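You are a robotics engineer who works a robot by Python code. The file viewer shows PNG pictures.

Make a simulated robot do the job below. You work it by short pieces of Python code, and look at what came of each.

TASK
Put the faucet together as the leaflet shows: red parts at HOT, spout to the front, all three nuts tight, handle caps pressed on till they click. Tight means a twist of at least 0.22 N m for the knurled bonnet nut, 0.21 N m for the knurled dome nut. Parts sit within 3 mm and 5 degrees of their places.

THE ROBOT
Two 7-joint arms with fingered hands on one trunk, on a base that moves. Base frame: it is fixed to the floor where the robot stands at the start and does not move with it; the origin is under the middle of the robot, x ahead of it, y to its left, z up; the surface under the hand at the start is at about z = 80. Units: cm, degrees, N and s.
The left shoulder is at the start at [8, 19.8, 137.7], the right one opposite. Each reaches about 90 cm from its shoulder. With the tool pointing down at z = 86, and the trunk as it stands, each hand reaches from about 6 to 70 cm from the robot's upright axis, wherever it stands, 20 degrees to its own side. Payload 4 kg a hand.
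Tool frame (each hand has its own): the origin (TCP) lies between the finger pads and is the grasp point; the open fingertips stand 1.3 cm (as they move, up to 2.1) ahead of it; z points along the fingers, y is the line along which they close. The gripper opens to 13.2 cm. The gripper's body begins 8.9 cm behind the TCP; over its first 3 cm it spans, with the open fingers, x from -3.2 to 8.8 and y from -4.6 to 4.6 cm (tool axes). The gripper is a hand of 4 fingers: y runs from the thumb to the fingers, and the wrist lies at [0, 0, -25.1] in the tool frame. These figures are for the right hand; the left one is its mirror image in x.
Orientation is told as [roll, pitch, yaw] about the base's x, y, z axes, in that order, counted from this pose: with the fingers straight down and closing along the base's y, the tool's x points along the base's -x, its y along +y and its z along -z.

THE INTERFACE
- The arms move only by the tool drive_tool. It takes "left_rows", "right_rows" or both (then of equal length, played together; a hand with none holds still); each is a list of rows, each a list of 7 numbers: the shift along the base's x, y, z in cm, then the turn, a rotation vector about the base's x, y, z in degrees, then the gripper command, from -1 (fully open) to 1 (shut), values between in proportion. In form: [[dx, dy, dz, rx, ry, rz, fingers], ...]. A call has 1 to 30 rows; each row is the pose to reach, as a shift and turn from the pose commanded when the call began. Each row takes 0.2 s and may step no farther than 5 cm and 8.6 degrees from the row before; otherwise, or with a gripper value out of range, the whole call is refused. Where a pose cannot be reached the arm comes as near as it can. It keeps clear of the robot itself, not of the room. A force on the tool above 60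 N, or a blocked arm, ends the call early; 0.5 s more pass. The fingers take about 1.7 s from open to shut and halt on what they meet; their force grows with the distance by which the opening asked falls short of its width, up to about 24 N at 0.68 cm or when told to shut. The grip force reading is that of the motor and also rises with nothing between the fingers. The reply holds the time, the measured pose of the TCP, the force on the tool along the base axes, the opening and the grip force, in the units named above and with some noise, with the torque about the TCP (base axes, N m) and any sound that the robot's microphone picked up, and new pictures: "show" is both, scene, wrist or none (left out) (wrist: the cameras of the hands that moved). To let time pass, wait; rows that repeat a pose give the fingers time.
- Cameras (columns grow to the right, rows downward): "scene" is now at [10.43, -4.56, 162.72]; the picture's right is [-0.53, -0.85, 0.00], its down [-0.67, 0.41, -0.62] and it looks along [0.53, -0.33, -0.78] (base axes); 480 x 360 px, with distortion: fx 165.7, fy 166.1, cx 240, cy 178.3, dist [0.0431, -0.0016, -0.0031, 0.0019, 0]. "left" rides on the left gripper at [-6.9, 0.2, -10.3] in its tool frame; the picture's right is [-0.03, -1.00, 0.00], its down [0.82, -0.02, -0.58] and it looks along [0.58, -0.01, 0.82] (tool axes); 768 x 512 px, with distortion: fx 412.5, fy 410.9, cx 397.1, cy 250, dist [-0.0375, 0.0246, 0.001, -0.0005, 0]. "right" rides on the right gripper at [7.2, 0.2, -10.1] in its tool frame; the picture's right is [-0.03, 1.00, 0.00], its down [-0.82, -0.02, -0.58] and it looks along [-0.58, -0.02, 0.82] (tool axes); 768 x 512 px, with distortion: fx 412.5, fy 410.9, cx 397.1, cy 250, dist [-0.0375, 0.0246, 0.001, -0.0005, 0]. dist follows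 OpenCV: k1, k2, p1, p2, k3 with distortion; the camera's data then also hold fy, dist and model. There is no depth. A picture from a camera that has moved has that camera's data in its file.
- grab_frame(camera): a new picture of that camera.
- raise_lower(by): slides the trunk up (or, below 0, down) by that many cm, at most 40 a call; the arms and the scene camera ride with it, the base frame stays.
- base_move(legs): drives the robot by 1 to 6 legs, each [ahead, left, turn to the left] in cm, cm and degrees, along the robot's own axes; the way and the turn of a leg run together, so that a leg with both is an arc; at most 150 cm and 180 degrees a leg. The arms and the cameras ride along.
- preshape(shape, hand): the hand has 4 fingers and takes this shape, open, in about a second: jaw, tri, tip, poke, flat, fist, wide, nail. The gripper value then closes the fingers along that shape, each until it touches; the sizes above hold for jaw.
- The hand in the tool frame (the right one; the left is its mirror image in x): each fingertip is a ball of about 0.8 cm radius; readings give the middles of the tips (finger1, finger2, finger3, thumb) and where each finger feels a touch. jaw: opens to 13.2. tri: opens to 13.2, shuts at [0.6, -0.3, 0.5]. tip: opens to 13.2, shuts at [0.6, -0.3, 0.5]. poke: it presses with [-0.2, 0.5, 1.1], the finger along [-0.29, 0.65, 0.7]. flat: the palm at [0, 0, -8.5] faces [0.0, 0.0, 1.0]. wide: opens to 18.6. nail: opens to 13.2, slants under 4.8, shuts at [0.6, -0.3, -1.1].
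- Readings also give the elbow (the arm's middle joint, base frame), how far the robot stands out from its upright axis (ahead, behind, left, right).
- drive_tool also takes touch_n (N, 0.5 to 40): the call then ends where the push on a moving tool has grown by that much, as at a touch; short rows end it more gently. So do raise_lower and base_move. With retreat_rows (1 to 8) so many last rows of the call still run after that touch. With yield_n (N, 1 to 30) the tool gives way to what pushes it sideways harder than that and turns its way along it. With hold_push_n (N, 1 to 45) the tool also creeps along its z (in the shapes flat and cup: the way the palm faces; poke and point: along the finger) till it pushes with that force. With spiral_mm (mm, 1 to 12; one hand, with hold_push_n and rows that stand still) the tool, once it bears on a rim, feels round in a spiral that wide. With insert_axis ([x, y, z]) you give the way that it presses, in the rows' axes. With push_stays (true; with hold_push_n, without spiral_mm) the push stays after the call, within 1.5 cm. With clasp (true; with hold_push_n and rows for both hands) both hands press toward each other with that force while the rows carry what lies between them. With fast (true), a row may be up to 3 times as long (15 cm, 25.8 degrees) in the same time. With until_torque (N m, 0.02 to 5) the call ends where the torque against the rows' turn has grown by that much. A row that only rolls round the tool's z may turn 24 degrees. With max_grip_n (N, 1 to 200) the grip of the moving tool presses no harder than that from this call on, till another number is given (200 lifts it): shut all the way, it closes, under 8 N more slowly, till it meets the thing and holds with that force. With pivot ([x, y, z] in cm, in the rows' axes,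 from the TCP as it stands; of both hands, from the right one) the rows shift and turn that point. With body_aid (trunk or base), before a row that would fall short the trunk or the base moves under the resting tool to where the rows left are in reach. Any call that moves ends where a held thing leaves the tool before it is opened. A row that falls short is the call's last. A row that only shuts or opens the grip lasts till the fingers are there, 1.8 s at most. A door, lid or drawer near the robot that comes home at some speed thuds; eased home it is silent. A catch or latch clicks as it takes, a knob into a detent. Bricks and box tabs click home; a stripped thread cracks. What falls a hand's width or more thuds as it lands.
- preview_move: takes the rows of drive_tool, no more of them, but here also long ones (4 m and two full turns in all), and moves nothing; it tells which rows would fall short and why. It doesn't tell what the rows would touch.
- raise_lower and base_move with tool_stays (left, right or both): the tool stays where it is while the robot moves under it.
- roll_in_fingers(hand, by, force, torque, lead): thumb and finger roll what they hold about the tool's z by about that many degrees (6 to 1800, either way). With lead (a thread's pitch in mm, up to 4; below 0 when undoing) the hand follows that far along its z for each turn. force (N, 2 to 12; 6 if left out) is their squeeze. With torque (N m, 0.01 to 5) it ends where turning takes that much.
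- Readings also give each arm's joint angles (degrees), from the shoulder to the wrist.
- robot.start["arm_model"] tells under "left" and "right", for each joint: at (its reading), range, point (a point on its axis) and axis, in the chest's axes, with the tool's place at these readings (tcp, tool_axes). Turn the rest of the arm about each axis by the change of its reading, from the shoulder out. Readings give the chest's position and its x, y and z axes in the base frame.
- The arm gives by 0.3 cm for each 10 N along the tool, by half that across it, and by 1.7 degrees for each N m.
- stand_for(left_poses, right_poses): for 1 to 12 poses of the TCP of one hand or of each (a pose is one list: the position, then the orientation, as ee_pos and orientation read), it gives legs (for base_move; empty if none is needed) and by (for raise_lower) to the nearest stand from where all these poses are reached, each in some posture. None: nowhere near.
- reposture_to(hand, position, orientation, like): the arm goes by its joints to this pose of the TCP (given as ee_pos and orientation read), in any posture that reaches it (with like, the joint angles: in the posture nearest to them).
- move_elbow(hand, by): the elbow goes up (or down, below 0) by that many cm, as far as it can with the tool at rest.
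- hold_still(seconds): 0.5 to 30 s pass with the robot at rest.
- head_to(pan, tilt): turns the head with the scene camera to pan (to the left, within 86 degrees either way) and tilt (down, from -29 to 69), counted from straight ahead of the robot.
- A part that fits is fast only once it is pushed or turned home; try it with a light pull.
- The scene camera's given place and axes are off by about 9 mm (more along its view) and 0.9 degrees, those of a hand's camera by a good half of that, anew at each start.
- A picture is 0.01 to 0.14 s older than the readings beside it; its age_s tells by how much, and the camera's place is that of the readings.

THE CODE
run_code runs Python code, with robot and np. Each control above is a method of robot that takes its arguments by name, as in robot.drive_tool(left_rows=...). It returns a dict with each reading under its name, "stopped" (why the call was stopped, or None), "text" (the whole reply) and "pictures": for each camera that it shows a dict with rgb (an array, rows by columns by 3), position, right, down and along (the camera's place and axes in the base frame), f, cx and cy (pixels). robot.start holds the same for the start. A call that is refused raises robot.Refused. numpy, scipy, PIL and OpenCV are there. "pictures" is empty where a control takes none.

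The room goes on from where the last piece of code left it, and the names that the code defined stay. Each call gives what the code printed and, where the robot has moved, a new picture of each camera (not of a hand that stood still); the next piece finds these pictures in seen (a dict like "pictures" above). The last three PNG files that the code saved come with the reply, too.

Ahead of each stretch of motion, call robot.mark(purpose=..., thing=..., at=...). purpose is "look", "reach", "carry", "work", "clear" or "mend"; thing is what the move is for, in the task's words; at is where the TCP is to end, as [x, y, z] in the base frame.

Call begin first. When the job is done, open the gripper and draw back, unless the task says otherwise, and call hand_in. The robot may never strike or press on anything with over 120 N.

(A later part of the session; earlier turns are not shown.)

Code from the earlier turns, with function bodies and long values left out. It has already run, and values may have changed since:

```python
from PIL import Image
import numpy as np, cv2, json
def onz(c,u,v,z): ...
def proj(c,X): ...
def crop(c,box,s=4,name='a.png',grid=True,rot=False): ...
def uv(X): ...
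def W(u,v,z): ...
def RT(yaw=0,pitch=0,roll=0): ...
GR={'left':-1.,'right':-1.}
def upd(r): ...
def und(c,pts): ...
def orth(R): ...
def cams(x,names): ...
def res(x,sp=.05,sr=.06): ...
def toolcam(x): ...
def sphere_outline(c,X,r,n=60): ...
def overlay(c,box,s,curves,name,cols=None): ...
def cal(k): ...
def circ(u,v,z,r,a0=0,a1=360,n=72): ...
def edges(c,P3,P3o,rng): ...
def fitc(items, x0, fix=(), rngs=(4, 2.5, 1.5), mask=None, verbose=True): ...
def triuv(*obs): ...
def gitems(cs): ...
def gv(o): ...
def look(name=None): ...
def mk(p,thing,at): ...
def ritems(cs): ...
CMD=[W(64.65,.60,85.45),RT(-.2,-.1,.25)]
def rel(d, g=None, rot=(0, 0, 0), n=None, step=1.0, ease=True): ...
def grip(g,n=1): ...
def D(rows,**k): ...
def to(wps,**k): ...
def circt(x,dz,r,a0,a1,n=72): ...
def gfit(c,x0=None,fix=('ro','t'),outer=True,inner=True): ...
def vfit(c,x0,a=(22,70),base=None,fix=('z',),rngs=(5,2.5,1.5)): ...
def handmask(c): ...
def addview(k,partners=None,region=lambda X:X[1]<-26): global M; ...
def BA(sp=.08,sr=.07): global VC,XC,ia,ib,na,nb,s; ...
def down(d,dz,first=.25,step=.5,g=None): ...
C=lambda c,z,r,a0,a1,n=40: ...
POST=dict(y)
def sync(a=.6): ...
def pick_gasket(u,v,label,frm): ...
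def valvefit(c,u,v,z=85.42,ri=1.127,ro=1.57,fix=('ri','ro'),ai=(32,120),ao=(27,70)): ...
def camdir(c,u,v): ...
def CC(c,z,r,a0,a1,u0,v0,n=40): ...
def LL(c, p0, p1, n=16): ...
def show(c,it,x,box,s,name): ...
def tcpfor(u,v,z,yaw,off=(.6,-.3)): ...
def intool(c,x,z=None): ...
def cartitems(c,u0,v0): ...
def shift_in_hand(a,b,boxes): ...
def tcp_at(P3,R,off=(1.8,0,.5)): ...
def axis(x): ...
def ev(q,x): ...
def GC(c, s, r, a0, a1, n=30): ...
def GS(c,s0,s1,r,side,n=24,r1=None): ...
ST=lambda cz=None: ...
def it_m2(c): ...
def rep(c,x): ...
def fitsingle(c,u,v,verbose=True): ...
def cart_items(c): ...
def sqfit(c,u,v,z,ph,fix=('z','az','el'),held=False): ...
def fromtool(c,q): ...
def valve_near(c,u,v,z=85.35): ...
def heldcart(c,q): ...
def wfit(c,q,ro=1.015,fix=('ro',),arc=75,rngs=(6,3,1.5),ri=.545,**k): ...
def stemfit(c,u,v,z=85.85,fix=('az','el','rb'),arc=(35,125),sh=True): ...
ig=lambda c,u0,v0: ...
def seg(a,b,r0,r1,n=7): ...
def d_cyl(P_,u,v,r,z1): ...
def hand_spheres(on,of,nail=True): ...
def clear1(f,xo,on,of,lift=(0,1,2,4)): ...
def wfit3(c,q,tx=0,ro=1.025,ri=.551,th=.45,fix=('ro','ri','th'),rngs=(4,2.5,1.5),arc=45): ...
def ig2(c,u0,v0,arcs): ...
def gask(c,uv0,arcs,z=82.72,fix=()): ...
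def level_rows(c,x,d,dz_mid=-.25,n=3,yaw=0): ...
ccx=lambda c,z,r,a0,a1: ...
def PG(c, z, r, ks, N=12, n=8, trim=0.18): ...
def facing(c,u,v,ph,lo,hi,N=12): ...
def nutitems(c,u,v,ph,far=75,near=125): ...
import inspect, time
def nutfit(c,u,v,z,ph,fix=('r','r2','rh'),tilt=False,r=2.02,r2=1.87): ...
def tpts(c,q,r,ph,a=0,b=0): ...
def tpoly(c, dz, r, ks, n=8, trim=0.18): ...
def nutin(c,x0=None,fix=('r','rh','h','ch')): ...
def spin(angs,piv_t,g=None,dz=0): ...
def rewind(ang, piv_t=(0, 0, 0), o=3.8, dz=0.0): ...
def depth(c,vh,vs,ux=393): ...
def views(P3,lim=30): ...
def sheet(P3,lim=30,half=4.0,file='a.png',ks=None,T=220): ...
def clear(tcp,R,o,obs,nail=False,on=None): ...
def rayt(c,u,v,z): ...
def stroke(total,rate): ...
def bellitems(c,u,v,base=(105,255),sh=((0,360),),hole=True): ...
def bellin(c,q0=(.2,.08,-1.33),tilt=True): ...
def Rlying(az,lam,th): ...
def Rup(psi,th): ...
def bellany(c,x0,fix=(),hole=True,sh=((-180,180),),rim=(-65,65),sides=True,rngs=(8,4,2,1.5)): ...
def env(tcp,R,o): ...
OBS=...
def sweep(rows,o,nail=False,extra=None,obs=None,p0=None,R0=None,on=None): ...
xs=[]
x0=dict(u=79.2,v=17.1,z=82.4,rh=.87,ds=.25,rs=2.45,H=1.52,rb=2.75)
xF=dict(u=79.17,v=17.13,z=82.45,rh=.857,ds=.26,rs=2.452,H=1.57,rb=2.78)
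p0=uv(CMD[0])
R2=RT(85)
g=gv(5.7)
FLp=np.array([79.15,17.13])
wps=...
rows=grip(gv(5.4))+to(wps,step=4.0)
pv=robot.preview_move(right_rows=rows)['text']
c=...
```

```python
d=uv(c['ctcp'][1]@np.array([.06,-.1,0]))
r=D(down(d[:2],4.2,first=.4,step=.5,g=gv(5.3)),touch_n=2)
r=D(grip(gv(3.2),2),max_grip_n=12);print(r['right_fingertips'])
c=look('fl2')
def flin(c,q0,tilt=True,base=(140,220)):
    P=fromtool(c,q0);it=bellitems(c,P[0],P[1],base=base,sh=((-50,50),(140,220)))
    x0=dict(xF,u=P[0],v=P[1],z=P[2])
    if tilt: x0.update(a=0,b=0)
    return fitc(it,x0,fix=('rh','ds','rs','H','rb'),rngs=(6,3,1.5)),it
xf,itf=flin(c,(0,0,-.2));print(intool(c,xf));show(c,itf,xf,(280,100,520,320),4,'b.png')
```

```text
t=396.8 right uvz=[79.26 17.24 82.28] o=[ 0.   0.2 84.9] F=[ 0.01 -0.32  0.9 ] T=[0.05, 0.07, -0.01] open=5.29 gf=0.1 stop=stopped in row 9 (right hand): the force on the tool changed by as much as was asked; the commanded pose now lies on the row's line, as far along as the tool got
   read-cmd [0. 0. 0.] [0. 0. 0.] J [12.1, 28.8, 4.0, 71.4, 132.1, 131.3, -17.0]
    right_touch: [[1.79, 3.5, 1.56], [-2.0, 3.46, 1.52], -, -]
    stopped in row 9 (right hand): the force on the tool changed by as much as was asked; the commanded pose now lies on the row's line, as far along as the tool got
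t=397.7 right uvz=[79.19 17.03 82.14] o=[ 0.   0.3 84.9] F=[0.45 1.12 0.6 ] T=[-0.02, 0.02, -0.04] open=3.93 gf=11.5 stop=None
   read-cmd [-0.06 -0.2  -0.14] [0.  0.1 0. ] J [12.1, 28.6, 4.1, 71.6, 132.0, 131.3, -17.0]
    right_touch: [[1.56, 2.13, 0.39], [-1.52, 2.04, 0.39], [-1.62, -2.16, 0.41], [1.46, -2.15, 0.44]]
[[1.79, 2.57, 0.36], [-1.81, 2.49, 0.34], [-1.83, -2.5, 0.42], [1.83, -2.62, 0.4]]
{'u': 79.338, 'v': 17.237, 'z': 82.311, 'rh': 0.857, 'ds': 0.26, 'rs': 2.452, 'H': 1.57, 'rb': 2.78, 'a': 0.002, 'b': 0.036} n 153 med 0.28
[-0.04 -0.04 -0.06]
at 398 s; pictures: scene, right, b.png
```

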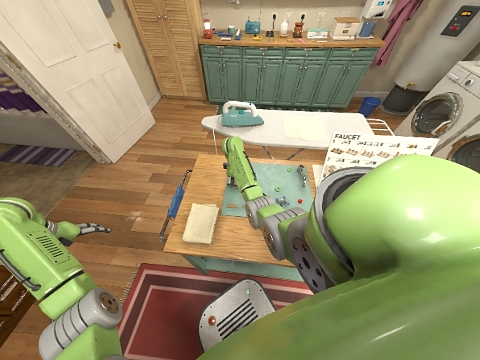

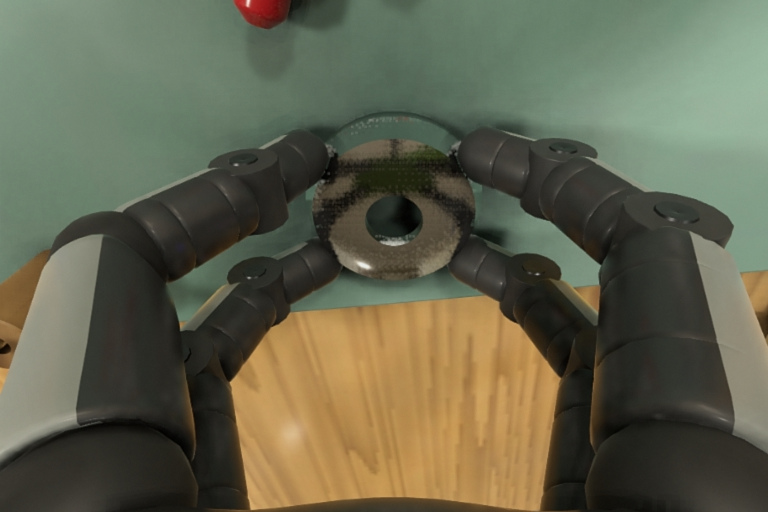

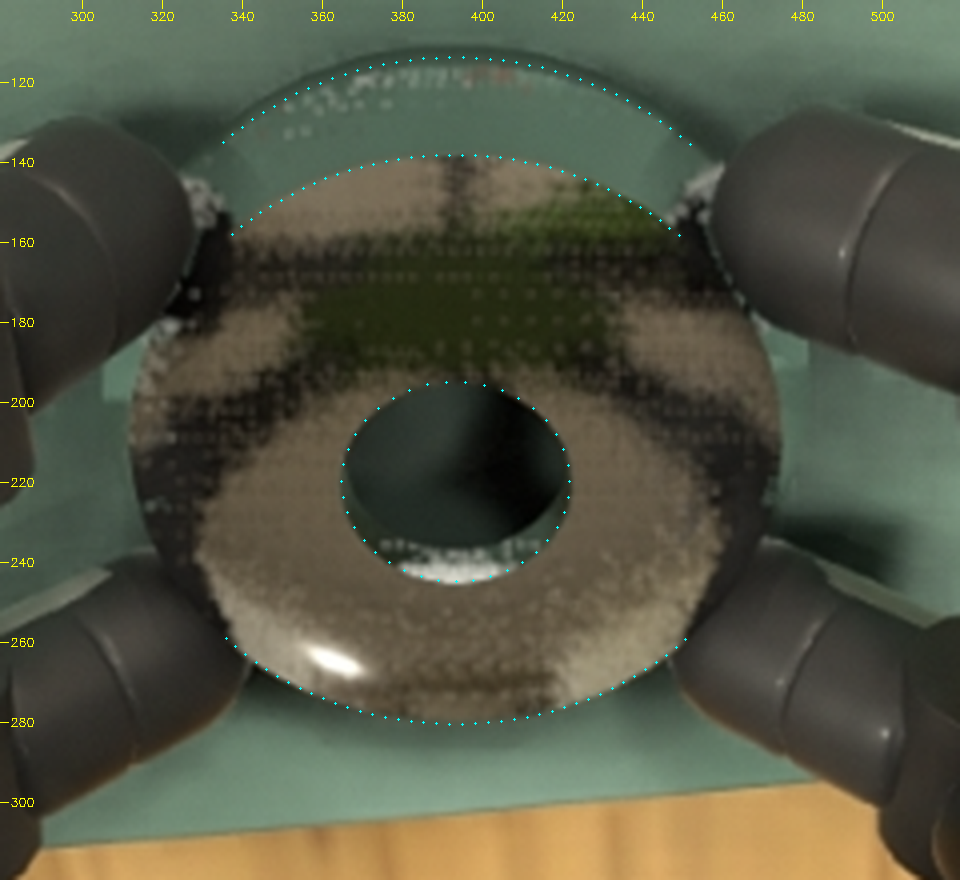

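```python
g=gv(2.7);GR['right']=g;R1=RT(8);CE=np.array([60.12,-46.25]);pe=tcp_at((*CE,92.9),R1,(-.03,-.04,0));p0=uv(CMD[0])
rows=grip(g,1)+to([((p0[0],p0[1],p0[2]+1.8),None),((77.5,9,86),RT(76)),((72,-14,88.5),RT(46)),((65.5,-34,93.2),RT(20)),((pe[0]+.5,pe[1]+1.3,93.4),R1),(pe,R1)],step=4.0)
ring=(np.array([(2.8*np.cos(t),2.8*np.sin(t),1.45) for t in np.linspace(0,2*np.pi,24)]),np.full(24,.05))
pv=robot.preview_move(right_rows=rows)['text'];print(len(rows),pv,sweep(rows[2:],3.6,extra=ring))
if pv.startswith('every'):
    mk('carry','spout flange',W(*CE,84.1))
    r=D(rows,max_grip_n=16);print(r['right_fingertips']);c=look('fl3')
    xf,itf=flin(c,(0,0,-.15));print(intool(c,xf));show(c,itf,xf,(280,30,520,320),4,'b.png')
```

```text
20 every row is in reach
right fingertips at the last pose, as now bent (base frame): [[39.5, -61.0, 92.4], [43.0, -61.8, 92.5], [42.0, -66.7, 92.5], [38.5, -66.1, 92.5]] {'hots': (1.81, 14), 'cen': (1.41, 16), 'rh': (0.79, 0), 'dn': (2.41, 1)}
t=402.2 right uvz=[ 59.97 -46.45  92.87] o=[-0.1 -0.1  7.9] F=[-0.37  0.72 -1.4 ] T=[0.01, 0.0, 0.0] open=3.89 gf=16.1 stop=None
   read-cmd [-0.11 -0.24 -0.03] [-0.1 -0.1 -0.1] J [95.4, 13.9, 43.1, 59.1, 113.0, 156.2, -42.3]
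    right_touch: [[1.63, 2.14, 0.39], [-1.63, 1.99, 0.33], [-1.56, -2.17, 0.44], [1.55, -2.24, 0.34]]
[[1.79, 2.57, 0.36], [-1.8, 2.38, 0.42], [-1.83, -2.5, 0.42], [1.95, -2.58, 0.36]]
{'u': 59.96, 'v': -46.52, 'z': 93.279, 'rh': 0.857, 'ds': 0.26, 'rs': 2.452, 'H': 1.57, 'rb': 2.78, 'a': -0.012, 'b': 0.001} n 149 med 0.08
[ 0.09 -0.05 -0.33]
at 402 s; pictures: scene, right, b.png
```

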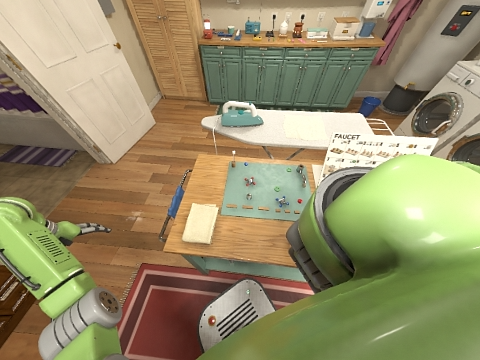

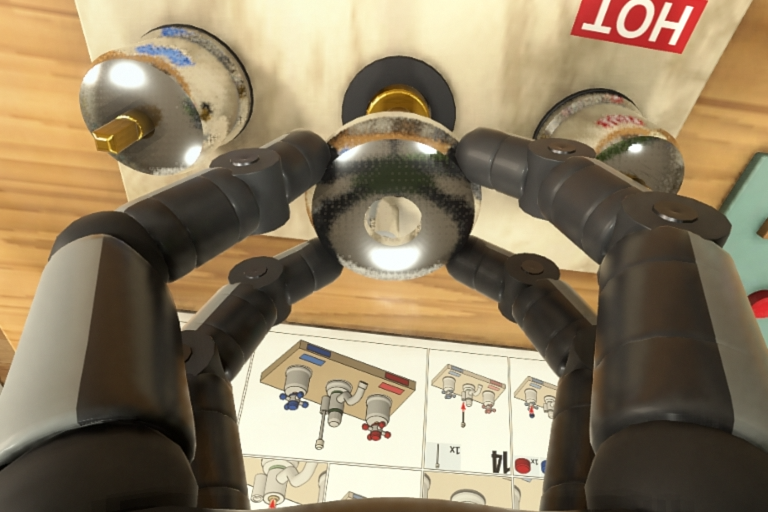

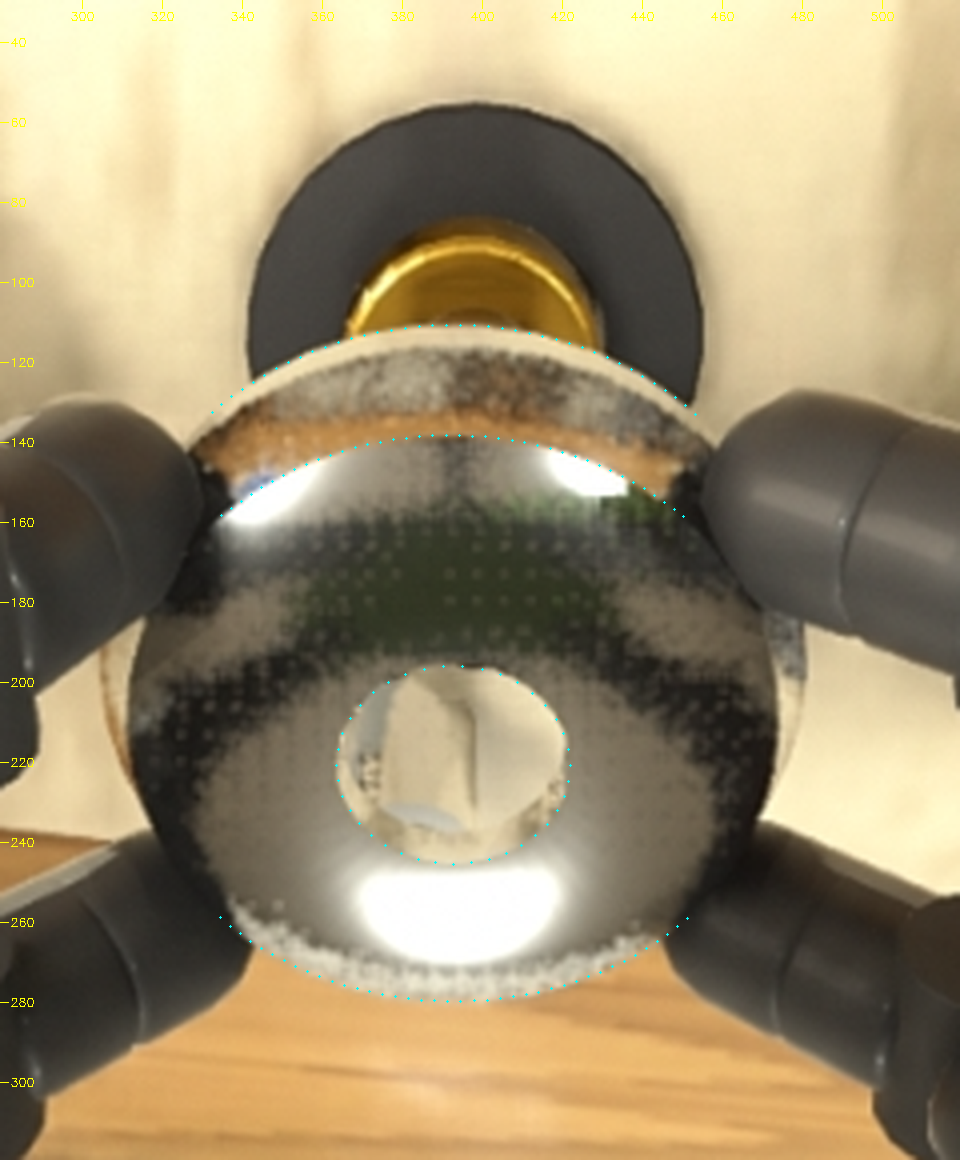

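```python
g=gask(c,CE,[(85,275)]);print(intool(c,g),intool(c,g,90))
xc=fitc([CC(c,'z','r',115,245,*CE)],dict(u=g['u'],v=g['v'],z=g['z']+.85,r=1.5),fix=('z',),rngs=(4,2,1.5));print(intool(c,xc,90))
e=(intool(c,g,90)+intool(c,xc,90))/2-intool(c,xf);e[2]=0;d=uv(c['ctcp'][1]@e);print(e,d)
d=d+uv(c['ctcp'][0]-CMD[0])*.3
r=D(down(d[:2],3.3,first=.4,step=.5),touch_n=2.5)
c=look('fl4');xf,itf=flin(c,(.09,-.05,-.33));print(intool(c,xf));show(c,itf,xf,(280,30,520,320),4,'b.png');crop(c,(350,180,440,280),10,'a.png')
```

```text
{'u': 60.087, 'v': -46.269, 'z': 82.95} n 40 med 0.03
[-0.07  0.19 10.  ] [-0.07  0.18  2.95]
{'u': 60.306, 'v': -46.305, 'z': 83.8, 'r': 1.663} n 37 med 0.27
[-0.28  0.12  2.95]
[-0.26  0.2   0.  ] [ 0.23  0.24 -0.  ]
t=404.1 right uvz=[ 60.26 -46.1   89.63] o=[-0.2 -0.1  7.9] F=[ 0.23 -0.34 -1.5 ] T=[0.02, 0.03, 0.01] open=3.89 gf=15.9 stop=None
   read-cmd [-0.05 -0.05  0.03] [-0.2 -0.1 -0.1] J [94.9, 14.3, 36.3, 61.7, 121.1, 146.5, -33.8]
    right_touch: [[1.6, 2.03, 0.46], [-1.6, 2.03, 0.37], [-1.62, -2.11, 0.39], [1.57, -2.17, 0.42]]
{'u': 60.244, 'v': -46.205, 'z': 89.879, 'rh': 0.857, 'ds': 0.26, 'rs': 2.452, 'H': 1.57, 'rb': 2.78, 'a': -0.01, 'b': -0.006} n 147 med 0.19
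[ 0.09 -0.05 -0.32]
at 404 s; pictures: scene, right, b.png, a.png
```

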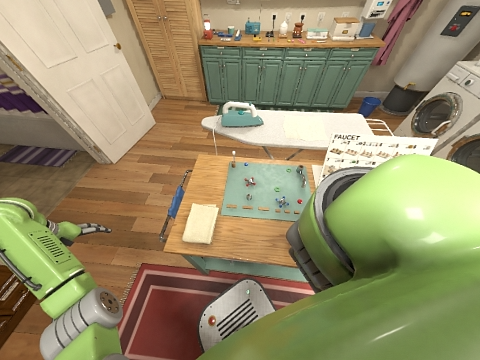

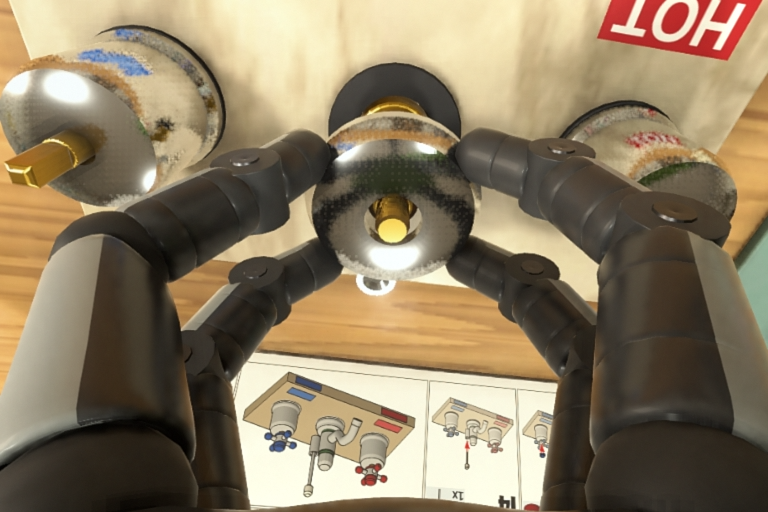

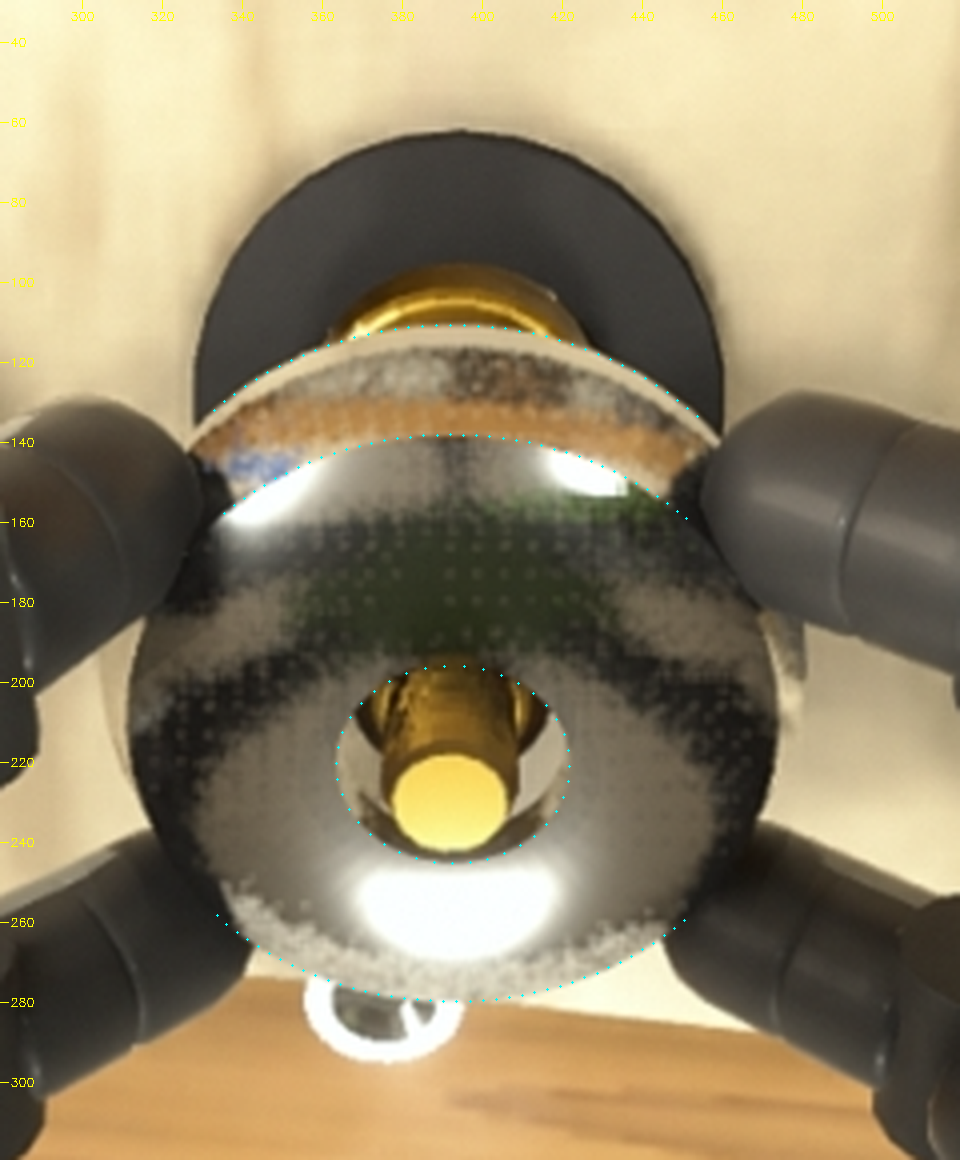

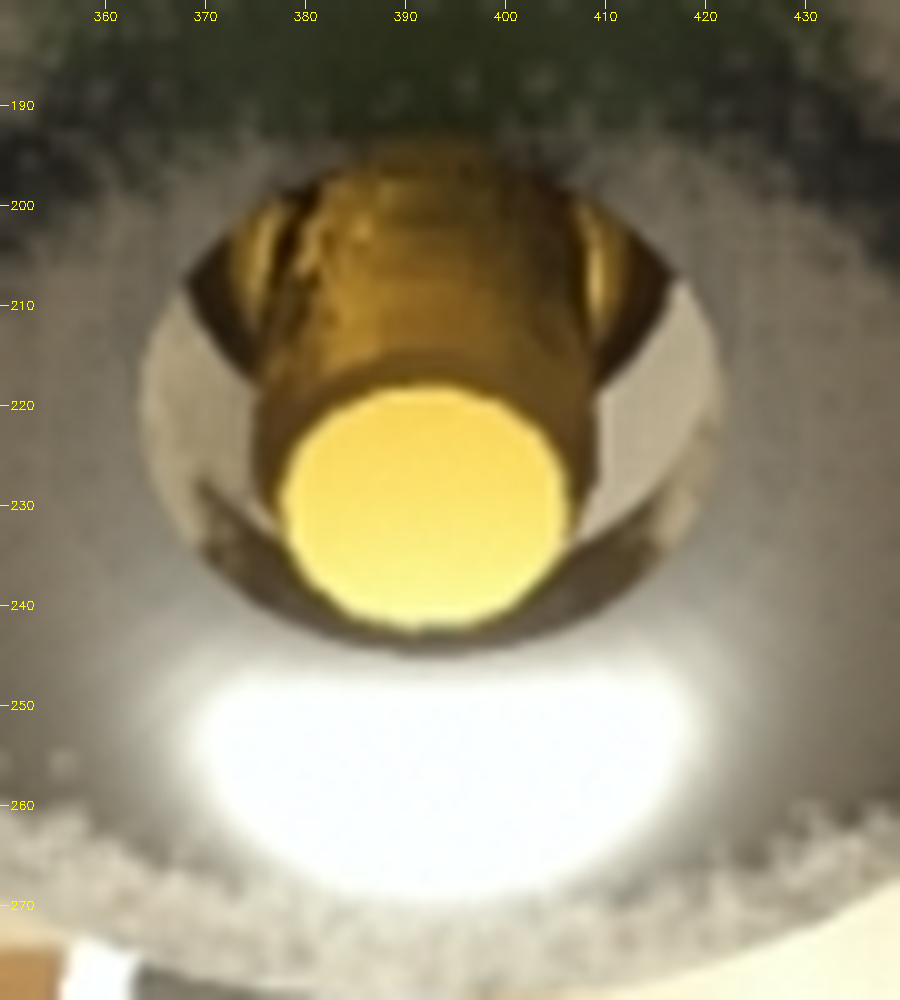

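```python
g=gask(c,CE,[(95,265)]);print('gasket',intool(c,g),intool(c,g,90))
zg=g['z']
for dz in (7.8,7.88,7.96): 
    P=uv(onz(c,392,230.2,zg+dz));print(dz,intool(c,dict(u=P[0],v=P[1],z=P[2])))
print(POST if 'POST' in globals() else None)
# collar foot against gasket, from earlier side views
for n in ('na6','na8','na9','na10','nb12','fl3'):
    cc=cal(n);q=np.ravel(proj(cc,W(*CE,83)[None]));print(n,q.round())
crop(cal('na10'),(0,0,200,170),5,'a.png');crop(c,(330,50,460,125),8,'b.png')
```

```text
{'u': 60.094, 'v': -46.203, 'z': 82.866} n 40 med 0.0
gasket [ 0.24 -0.    6.69] [ 0.24 -0.03 -0.44]
7.8 [ 0.29 -0.07 -1.11]
7.88 [ 0.34 -0.07 -1.19]
7.96 [ 0.39 -0.07 -1.27]
{'u': 60.06539678728593, 'v': -46.2802662681913, 'zb': 83.60998054150102, 'rp': 0.7905630157690512, 'zs': 89.02581912922615, 'zb2': 83.49304192495134, 'rb': 1.5505995471493257, 'zt': 90.38741496821036, 'rt': 0.3681330161290332, 'zd': 82.33101443578428}
na6 [119. 104.]
na8 [104.  93.]
na9 [103.  37.]
na10 [95. 73.]
nb12 [309. 352.]
fl3 [399. 119.]
at 404 s; pictures: a.png, b.png
```

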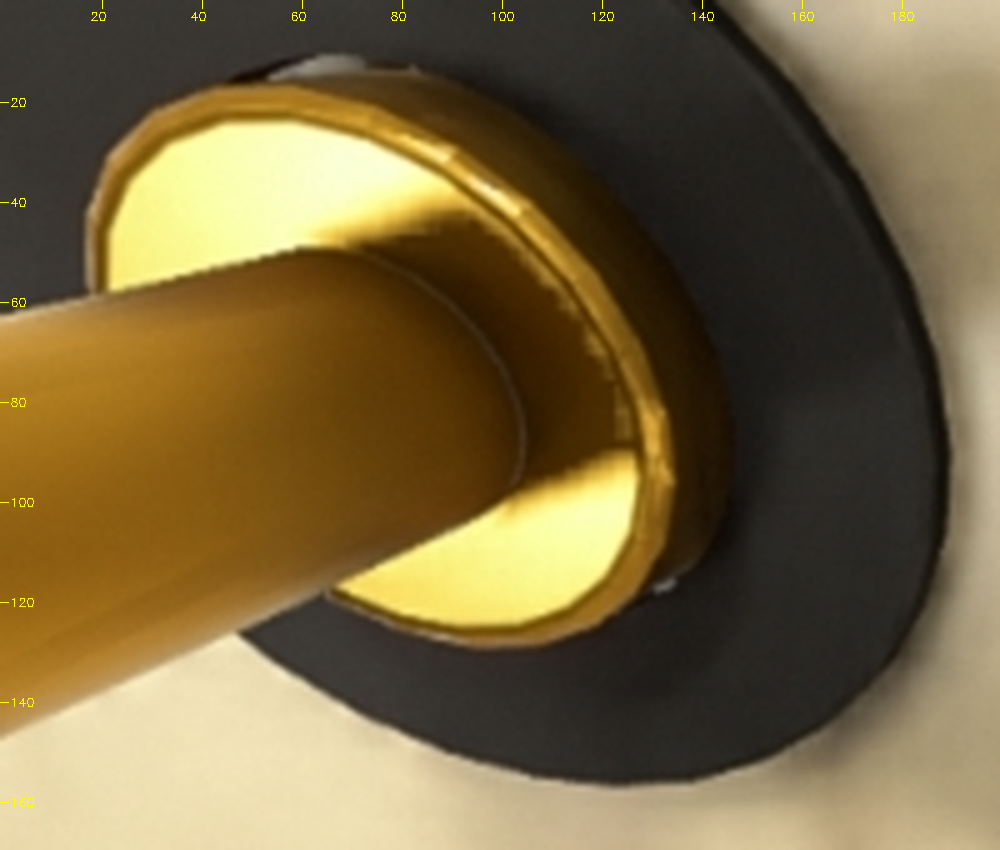

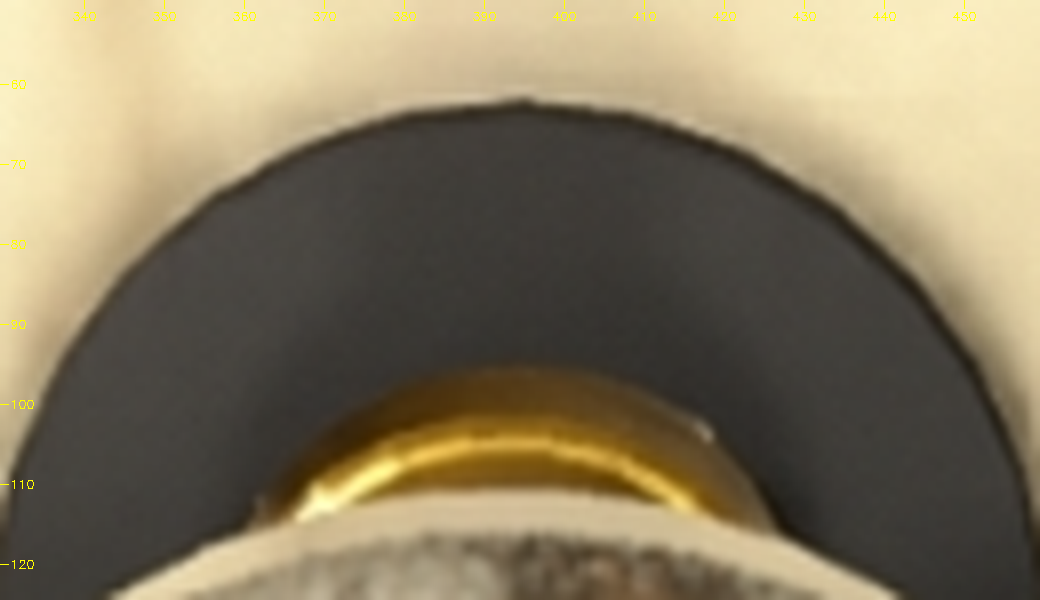

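```python
d=uv(c['ctcp'][1]@np.array([.14,-.01,0]))
r=D(down(d[:2],6.1,first=.1,step=.45),touch_n=3)
c=look('fl5');xf,itf=flin(c,(.09,-.05,-.33));print(intool(c,xf));crop(c,(280,70,520,360),4,'b.png')
```

```text
t=407.6 right uvz=[ 60.2  -46.18  84.25] o=[-0.2 -0.1  7.9] F=[-0.22  0.03 -1.3 ] T=[0.02, 0.02, 0.02] open=3.86 gf=16.8 stop=stopped in row 15 (right hand): the force on the tool changed by as much as was asked; the commanded pose now lies on the row's line, as far along as the tool got
   read-cmd [0. 0. 0.] [0. 0. 0.] J [95.1, 16.0, 26.4, 63.4, 130.6, 133.7, -24.4]
    right_touch: [[1.63, 2.09, 0.44], [-1.56, 2.0, 0.43], [-1.6, -2.03, 0.44], [1.55, -2.22, 0.42]]
    stopped in row 15 (right hand): the force on the tool changed by as much as was asked; the commanded pose now lies on the row's line, as far along as the tool got
{'u': 60.183, 'v': -46.251, 'z': 84.41, 'rh': 0.857, 'ds': 0.26, 'rs': 2.452, 'H': 1.57, 'rb': 2.78, 'a': 0.019, 'b': 0.003} n 115 med 0.03
[ 0.02 -0.06 -0.18]
at 408 s; pictures: scene, right, b.png
```

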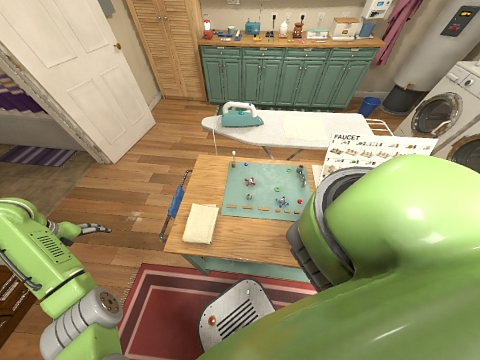

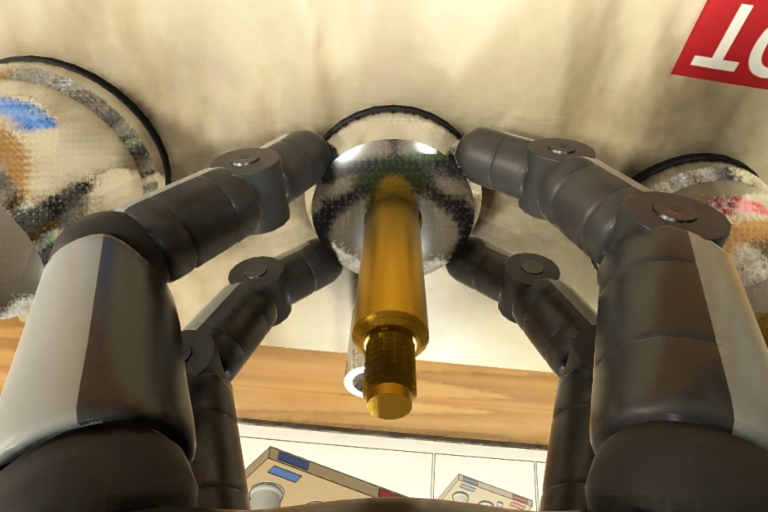

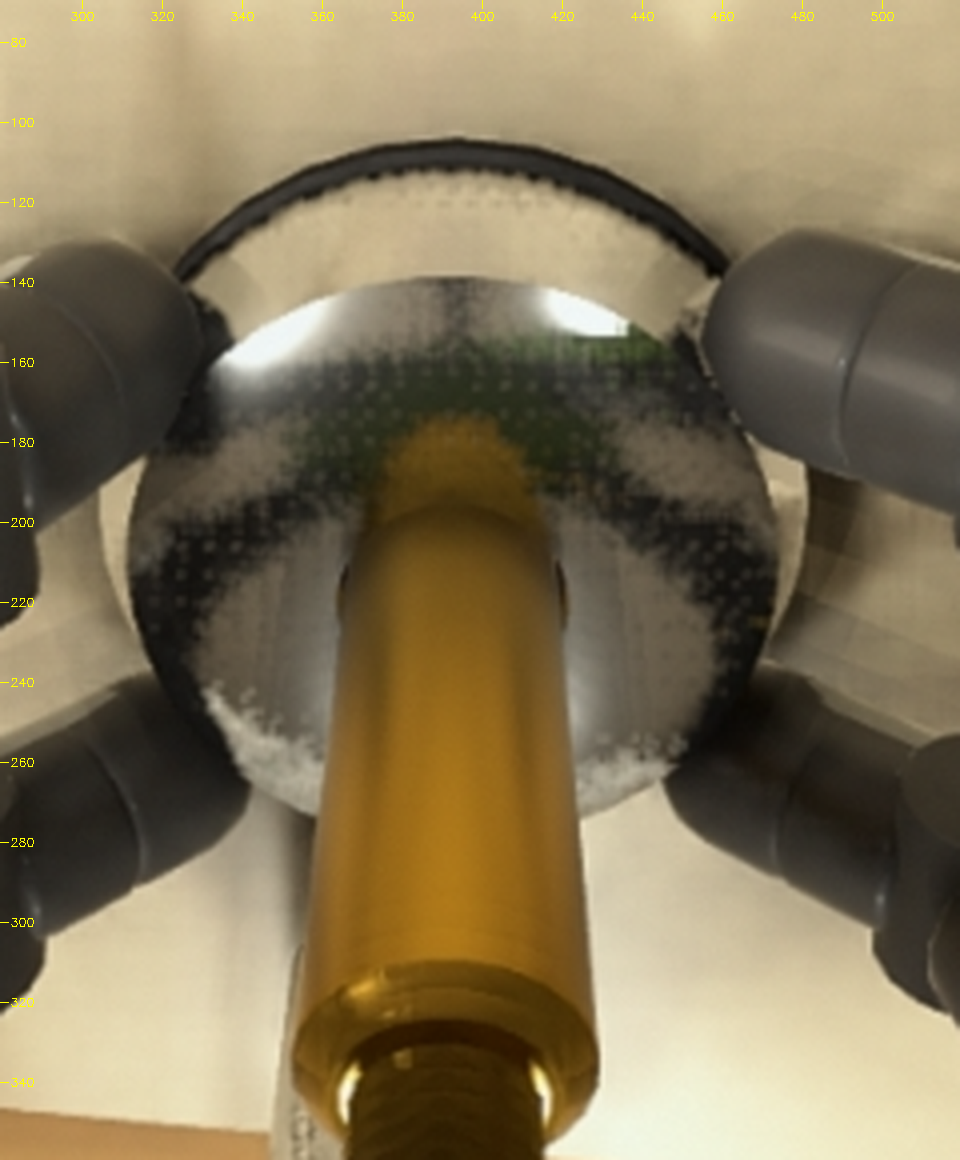

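```python
G2=np.array([77.2,-6.45]);R2=RT(-1);p0=uv(CMD[0]);t=tcp_at((*G2,88.5),R2,(1.8,0,0))
GR['right']=gv(5.3);g=gv(5.3)
wps=[((p0[0],p0[1],90.5),None,g),((p0[0]+1.8,p0[1]+1.5,92.9),None,g),((69,-33,93),RT(4),gv(7)),((t[0]-1.5,t[1]-5,90),R2,gv(12)),(t,R2,-1)]
rows=grip(gv(5.3))+to(wps,step=4.0);GR['right']=gv(2.7)
pv=robot.preview_move(right_rows=rows)['text'];print(len(rows),pv,sweep(rows[:8],5.5),sweep(rows[8:],13.2))
if pv.startswith('every'):
    mk('reach','first green ring',W(t[0],t[1],80.6))
    r=D(rows,max_grip_n=5);r=upd(robot.preshape(shape='nail',hand='right'));GR['right']=-1
    c=look('gr1');Image.fromarray(c['rgb']).save('a.png')
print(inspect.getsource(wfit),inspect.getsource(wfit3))
```

```text
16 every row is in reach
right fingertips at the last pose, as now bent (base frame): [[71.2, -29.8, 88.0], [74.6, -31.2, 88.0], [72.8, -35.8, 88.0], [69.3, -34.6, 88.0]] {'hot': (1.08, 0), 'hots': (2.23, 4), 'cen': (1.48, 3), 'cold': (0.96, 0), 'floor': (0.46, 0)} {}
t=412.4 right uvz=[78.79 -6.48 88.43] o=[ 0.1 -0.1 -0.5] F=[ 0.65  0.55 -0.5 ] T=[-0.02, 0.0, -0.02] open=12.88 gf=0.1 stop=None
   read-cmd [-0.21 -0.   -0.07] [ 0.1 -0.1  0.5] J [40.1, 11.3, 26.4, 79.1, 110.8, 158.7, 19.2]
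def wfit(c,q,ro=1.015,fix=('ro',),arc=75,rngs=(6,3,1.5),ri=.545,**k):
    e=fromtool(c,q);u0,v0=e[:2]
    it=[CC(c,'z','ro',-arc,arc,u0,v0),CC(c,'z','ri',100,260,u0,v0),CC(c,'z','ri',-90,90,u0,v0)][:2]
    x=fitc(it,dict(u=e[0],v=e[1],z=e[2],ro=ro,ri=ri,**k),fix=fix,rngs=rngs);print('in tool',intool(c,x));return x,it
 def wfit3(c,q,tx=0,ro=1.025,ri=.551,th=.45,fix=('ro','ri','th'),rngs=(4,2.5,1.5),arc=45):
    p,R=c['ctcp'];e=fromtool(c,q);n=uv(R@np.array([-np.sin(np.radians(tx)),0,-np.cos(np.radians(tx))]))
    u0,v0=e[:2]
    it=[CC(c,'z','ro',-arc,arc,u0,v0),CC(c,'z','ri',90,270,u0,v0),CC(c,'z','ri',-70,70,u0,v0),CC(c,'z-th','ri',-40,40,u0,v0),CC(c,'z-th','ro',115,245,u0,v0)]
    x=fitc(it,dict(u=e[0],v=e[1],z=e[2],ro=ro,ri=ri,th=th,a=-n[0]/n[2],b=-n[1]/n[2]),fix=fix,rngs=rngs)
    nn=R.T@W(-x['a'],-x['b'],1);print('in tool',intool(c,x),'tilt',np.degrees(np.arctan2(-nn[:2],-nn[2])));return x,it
at 413 s; pictures: scene, right, a.png
```

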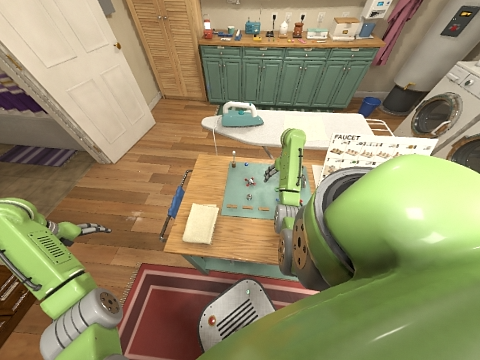

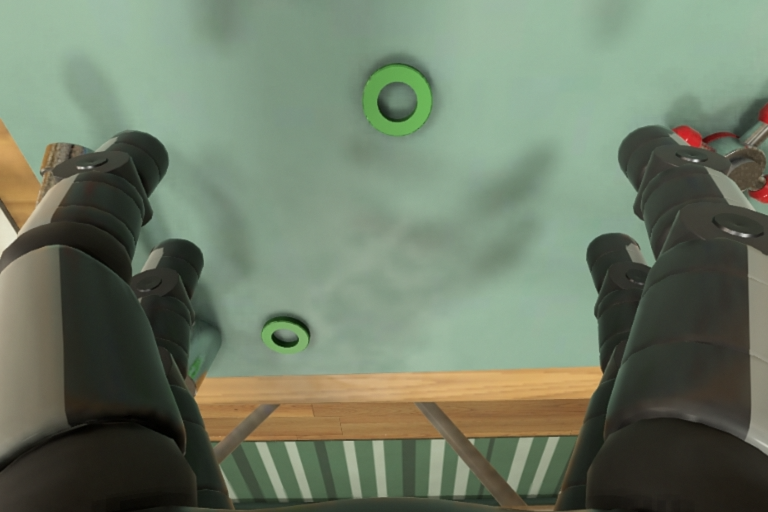

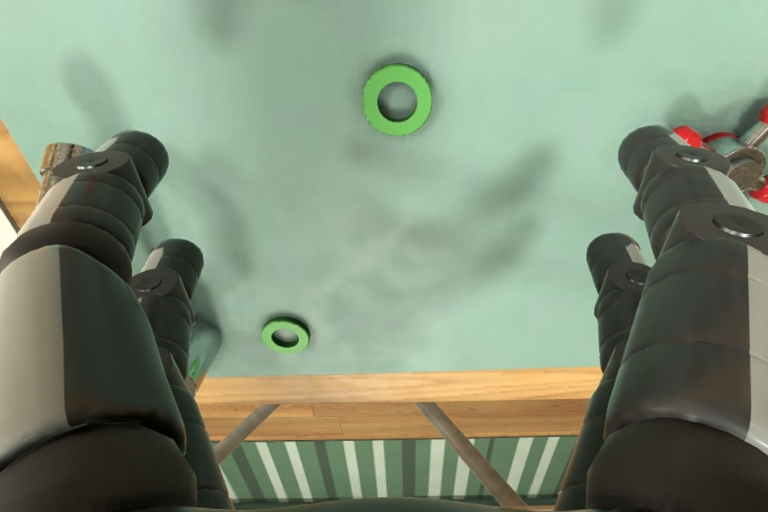

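```python
it=[CC(c,'z','ro',-100,100,*G2),CC(c,'z','ri',90,270,*G2),CC(c,'z-th','ro',130,230,*G2)]
xr=fitc(it,dict(u=G2[0],v=G2[1],z=81.3,ro=1.4,ri=.84,th=.4),fix=('z',),rngs=(8,4,1.5));q=intool(c,xr);print(q)
d=uv(c['ctcp'][1]@np.array([q[0]-1.8,q[1],0]))+uv(c['ctcp'][0]-CMD[0])*[.5,.5,0]
g=gv(3.9);zs=np.array([.3,.9,1.7,2.6,3.6,4.6,5.4,6.0,6.3]);gs=np.r_[np.linspace(-1,g,7)[1:],g,g,g]
rows=[[*map(float,W(d[0]*min(1,z/3),d[1]*min(1,z/3),-z)),0,0,0,float(gg)] for z,gg in zip(zs,gs)]
r=D(rows);print(r['right_fingertips'])
c=look('gr2')
it=[CC(c,'z','ro',-100,100,*G2),CC(c,'z','ri',90,270,*G2),CC(c,'z-th','ro',130,230,*G2),CC(c,'z-th','ri',-50,50,*G2)]
xr2=fitc(it,dict(xr),fix=('z',),rngs=(8,4,1.5));print(intool(c,xr2));show(c,it,xr2,(300,70,500,230),5,'b.png')
```

```text
{'u': 77.313, 'v': -6.387, 'z': 81.3, 'ro': 1.457, 'ri': 0.868, 'th': 0.277} n 120 med 0.22
[1.51 0.11 7.04]
t=415.5 right uvz=[78.98 -6.48 82.13] o=[ 0.1  0.  -0.7] F=[-0.54  0.02 -0.6 ] T=[-0.03, -0.04, -0.01] open=4.33 gf=0.0 stop=None
   read-cmd [-0.22 -0.08 -0.07] [0.1 0.  0.3] J [40.0, 15.4, 11.7, 81.2, 127.3, 138.5, 35.8]
[[1.81, 2.71, -1.14], [-1.8, 2.61, -1.17], [-1.84, -2.64, -1.09], [1.88, -3.06, -0.9]]
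{'u': 77.267, 'v': -6.366, 'z': 81.3, 'ro': 1.446, 'ri': 0.866, 'th': 0.046} n 153 med 0.1
[1.63 0.05 0.88]
at 415 s; pictures: scene, right, b.png
```

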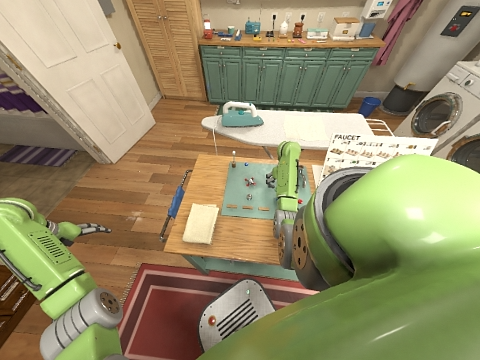

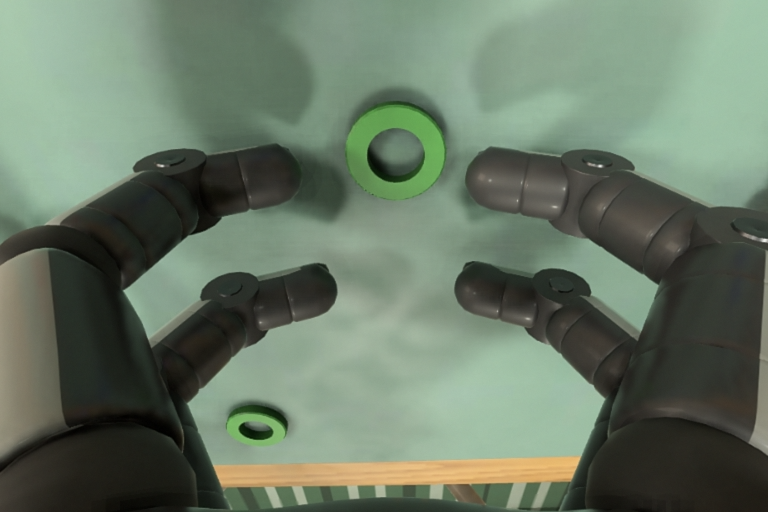

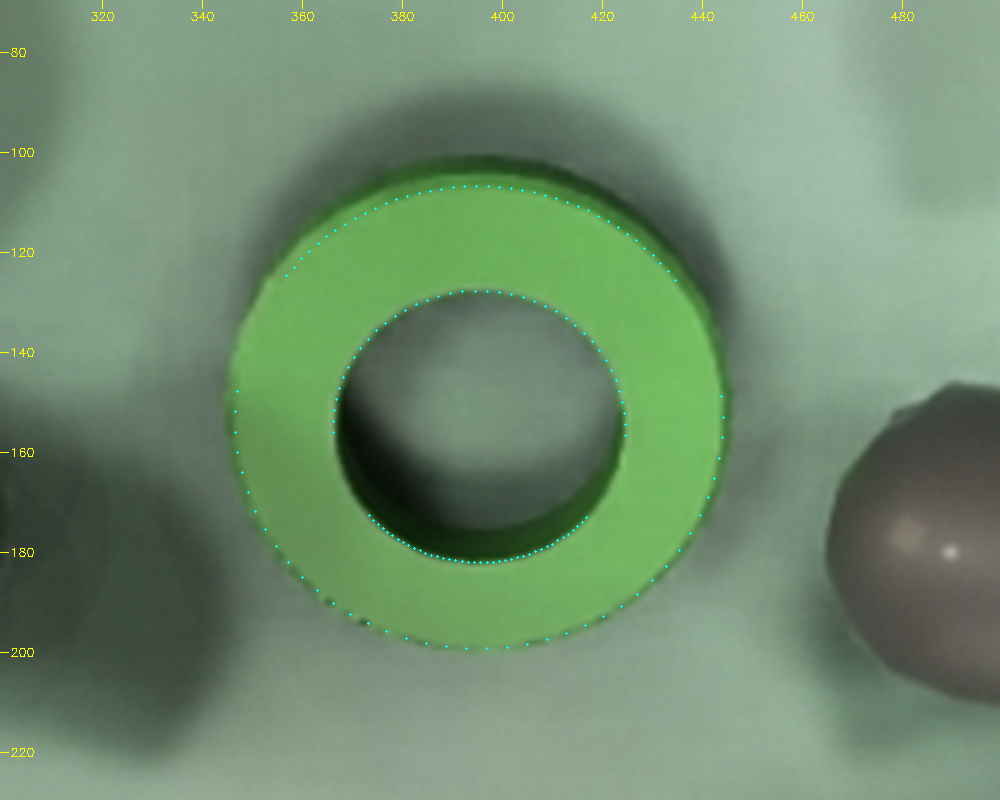

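```python
d=uv(c['ctcp'][1]@np.array([-.17,.05,0]));g=GR['right']
r=D(down(d[:2],2.0,first=.3,step=.4),touch_n=2.5);print(r['right_fingertips'])
r=D(grip(g,2)+grip(1,6),max_grip_n=5,hold_push_n=3);print(r['right_fingertips'])
r=D([[0,0,.8,0,0,0,1],[0,0,1.6,0,0,0,1],[0,0,2.2,0,0,0,1]]);print(r['right_fingertips'])
c=look('gr3')
def ringin(c,q=(1.8,0,-.4),tx=0,**k): return wfit3(c,q,tx,ro=1.47,ri=.866,th=.4,**k)
xr,it=ringin(c,rngs=(8,4,2,1.5));show(c,it,xr,(300,90,500,250),5,'b.png')
```

```text
t=417.2 right uvz=[79.15 -6.34 80.53] o=[ 0.1  0.  -0.7] F=[-0.18 -0.38  0.4 ] T=[-0.01, -0.01, 0.02] open=3.91 gf=0.0 stop=stopped in row 6 (right hand): the force on the tool changed by as much as was asked; the commanded pose now lies on the row's line, as far along as the tool got
   read-cmd [0. 0. 0.] [0. 0. 0.] J [39.9, 16.3, 9.4, 80.0, 130.7, 133.7, 39.4]
    stopped in row 6 (right hand): the force on the tool changed by as much as was asked; the commanded pose now lies on the row's line, as far along as the tool got
[[1.85, 2.76, -1.08], [-1.75, 2.74, -1.13], [-1.84, -2.74, -1.12], [1.89, -2.67, -1.0]]
t=419.3 right uvz=[79.25 -6.29 80.37] o=[ 0.  -0.1 -0.7] F=[-0.64 -2.36  4.3 ] T=[0.0, -0.02, -0.03] open=1.69 gf=0.2 stop=None
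   read-cmd [0. 0. 0.] [0. 0. 0.] J [39.9, 16.5, 9.2, 79.7, 131.0, 133.1, 39.7]
    right_touch: [-, -, [-1.88, -0.92, -0.33], [1.53, -1.83, -0.34]]
[[1.77, 2.05, -1.12], [-1.79, 0.75, -1.06], [-1.74, -0.9, -1.06], [1.88, -2.28, -1.11]]
t=420.3 right uvz=[79.15 -6.2  82.48] o=[ 0.1 -0.2 -0.6] F=[-0.48 -1.02  0.1 ] T=[0.02, -0.01, 0.0] open=1.07 gf=5.0 stop=None
   read-cmd [-0.1   0.09 -0.09] [ 0.1 -0.1  0.1] J [39.9, 15.7, 12.2, 80.9, 126.8, 139.3, 35.4]
    right_touch: [[2.22, 1.49, -0.29], -, -, [1.92, -1.48, -0.26]]
[[1.79, 1.85, -0.96], [-1.84, 0.53, -1.23], [-1.8, -0.66, -1.19], [1.85, -1.91, -1.01]]
{'u': 77.473, 'v': -6.171, 'z': 82.71, 'ro': 1.47, 'ri': 0.866, 'th': 0.4, 'a': 0.039, 'b': 0.007} n 144 med 0.25
in tool [ 1.77 -0.01 -0.11] tilt [-2.1   0.37]
at 420 s; pictures: scene, right, b.png
```

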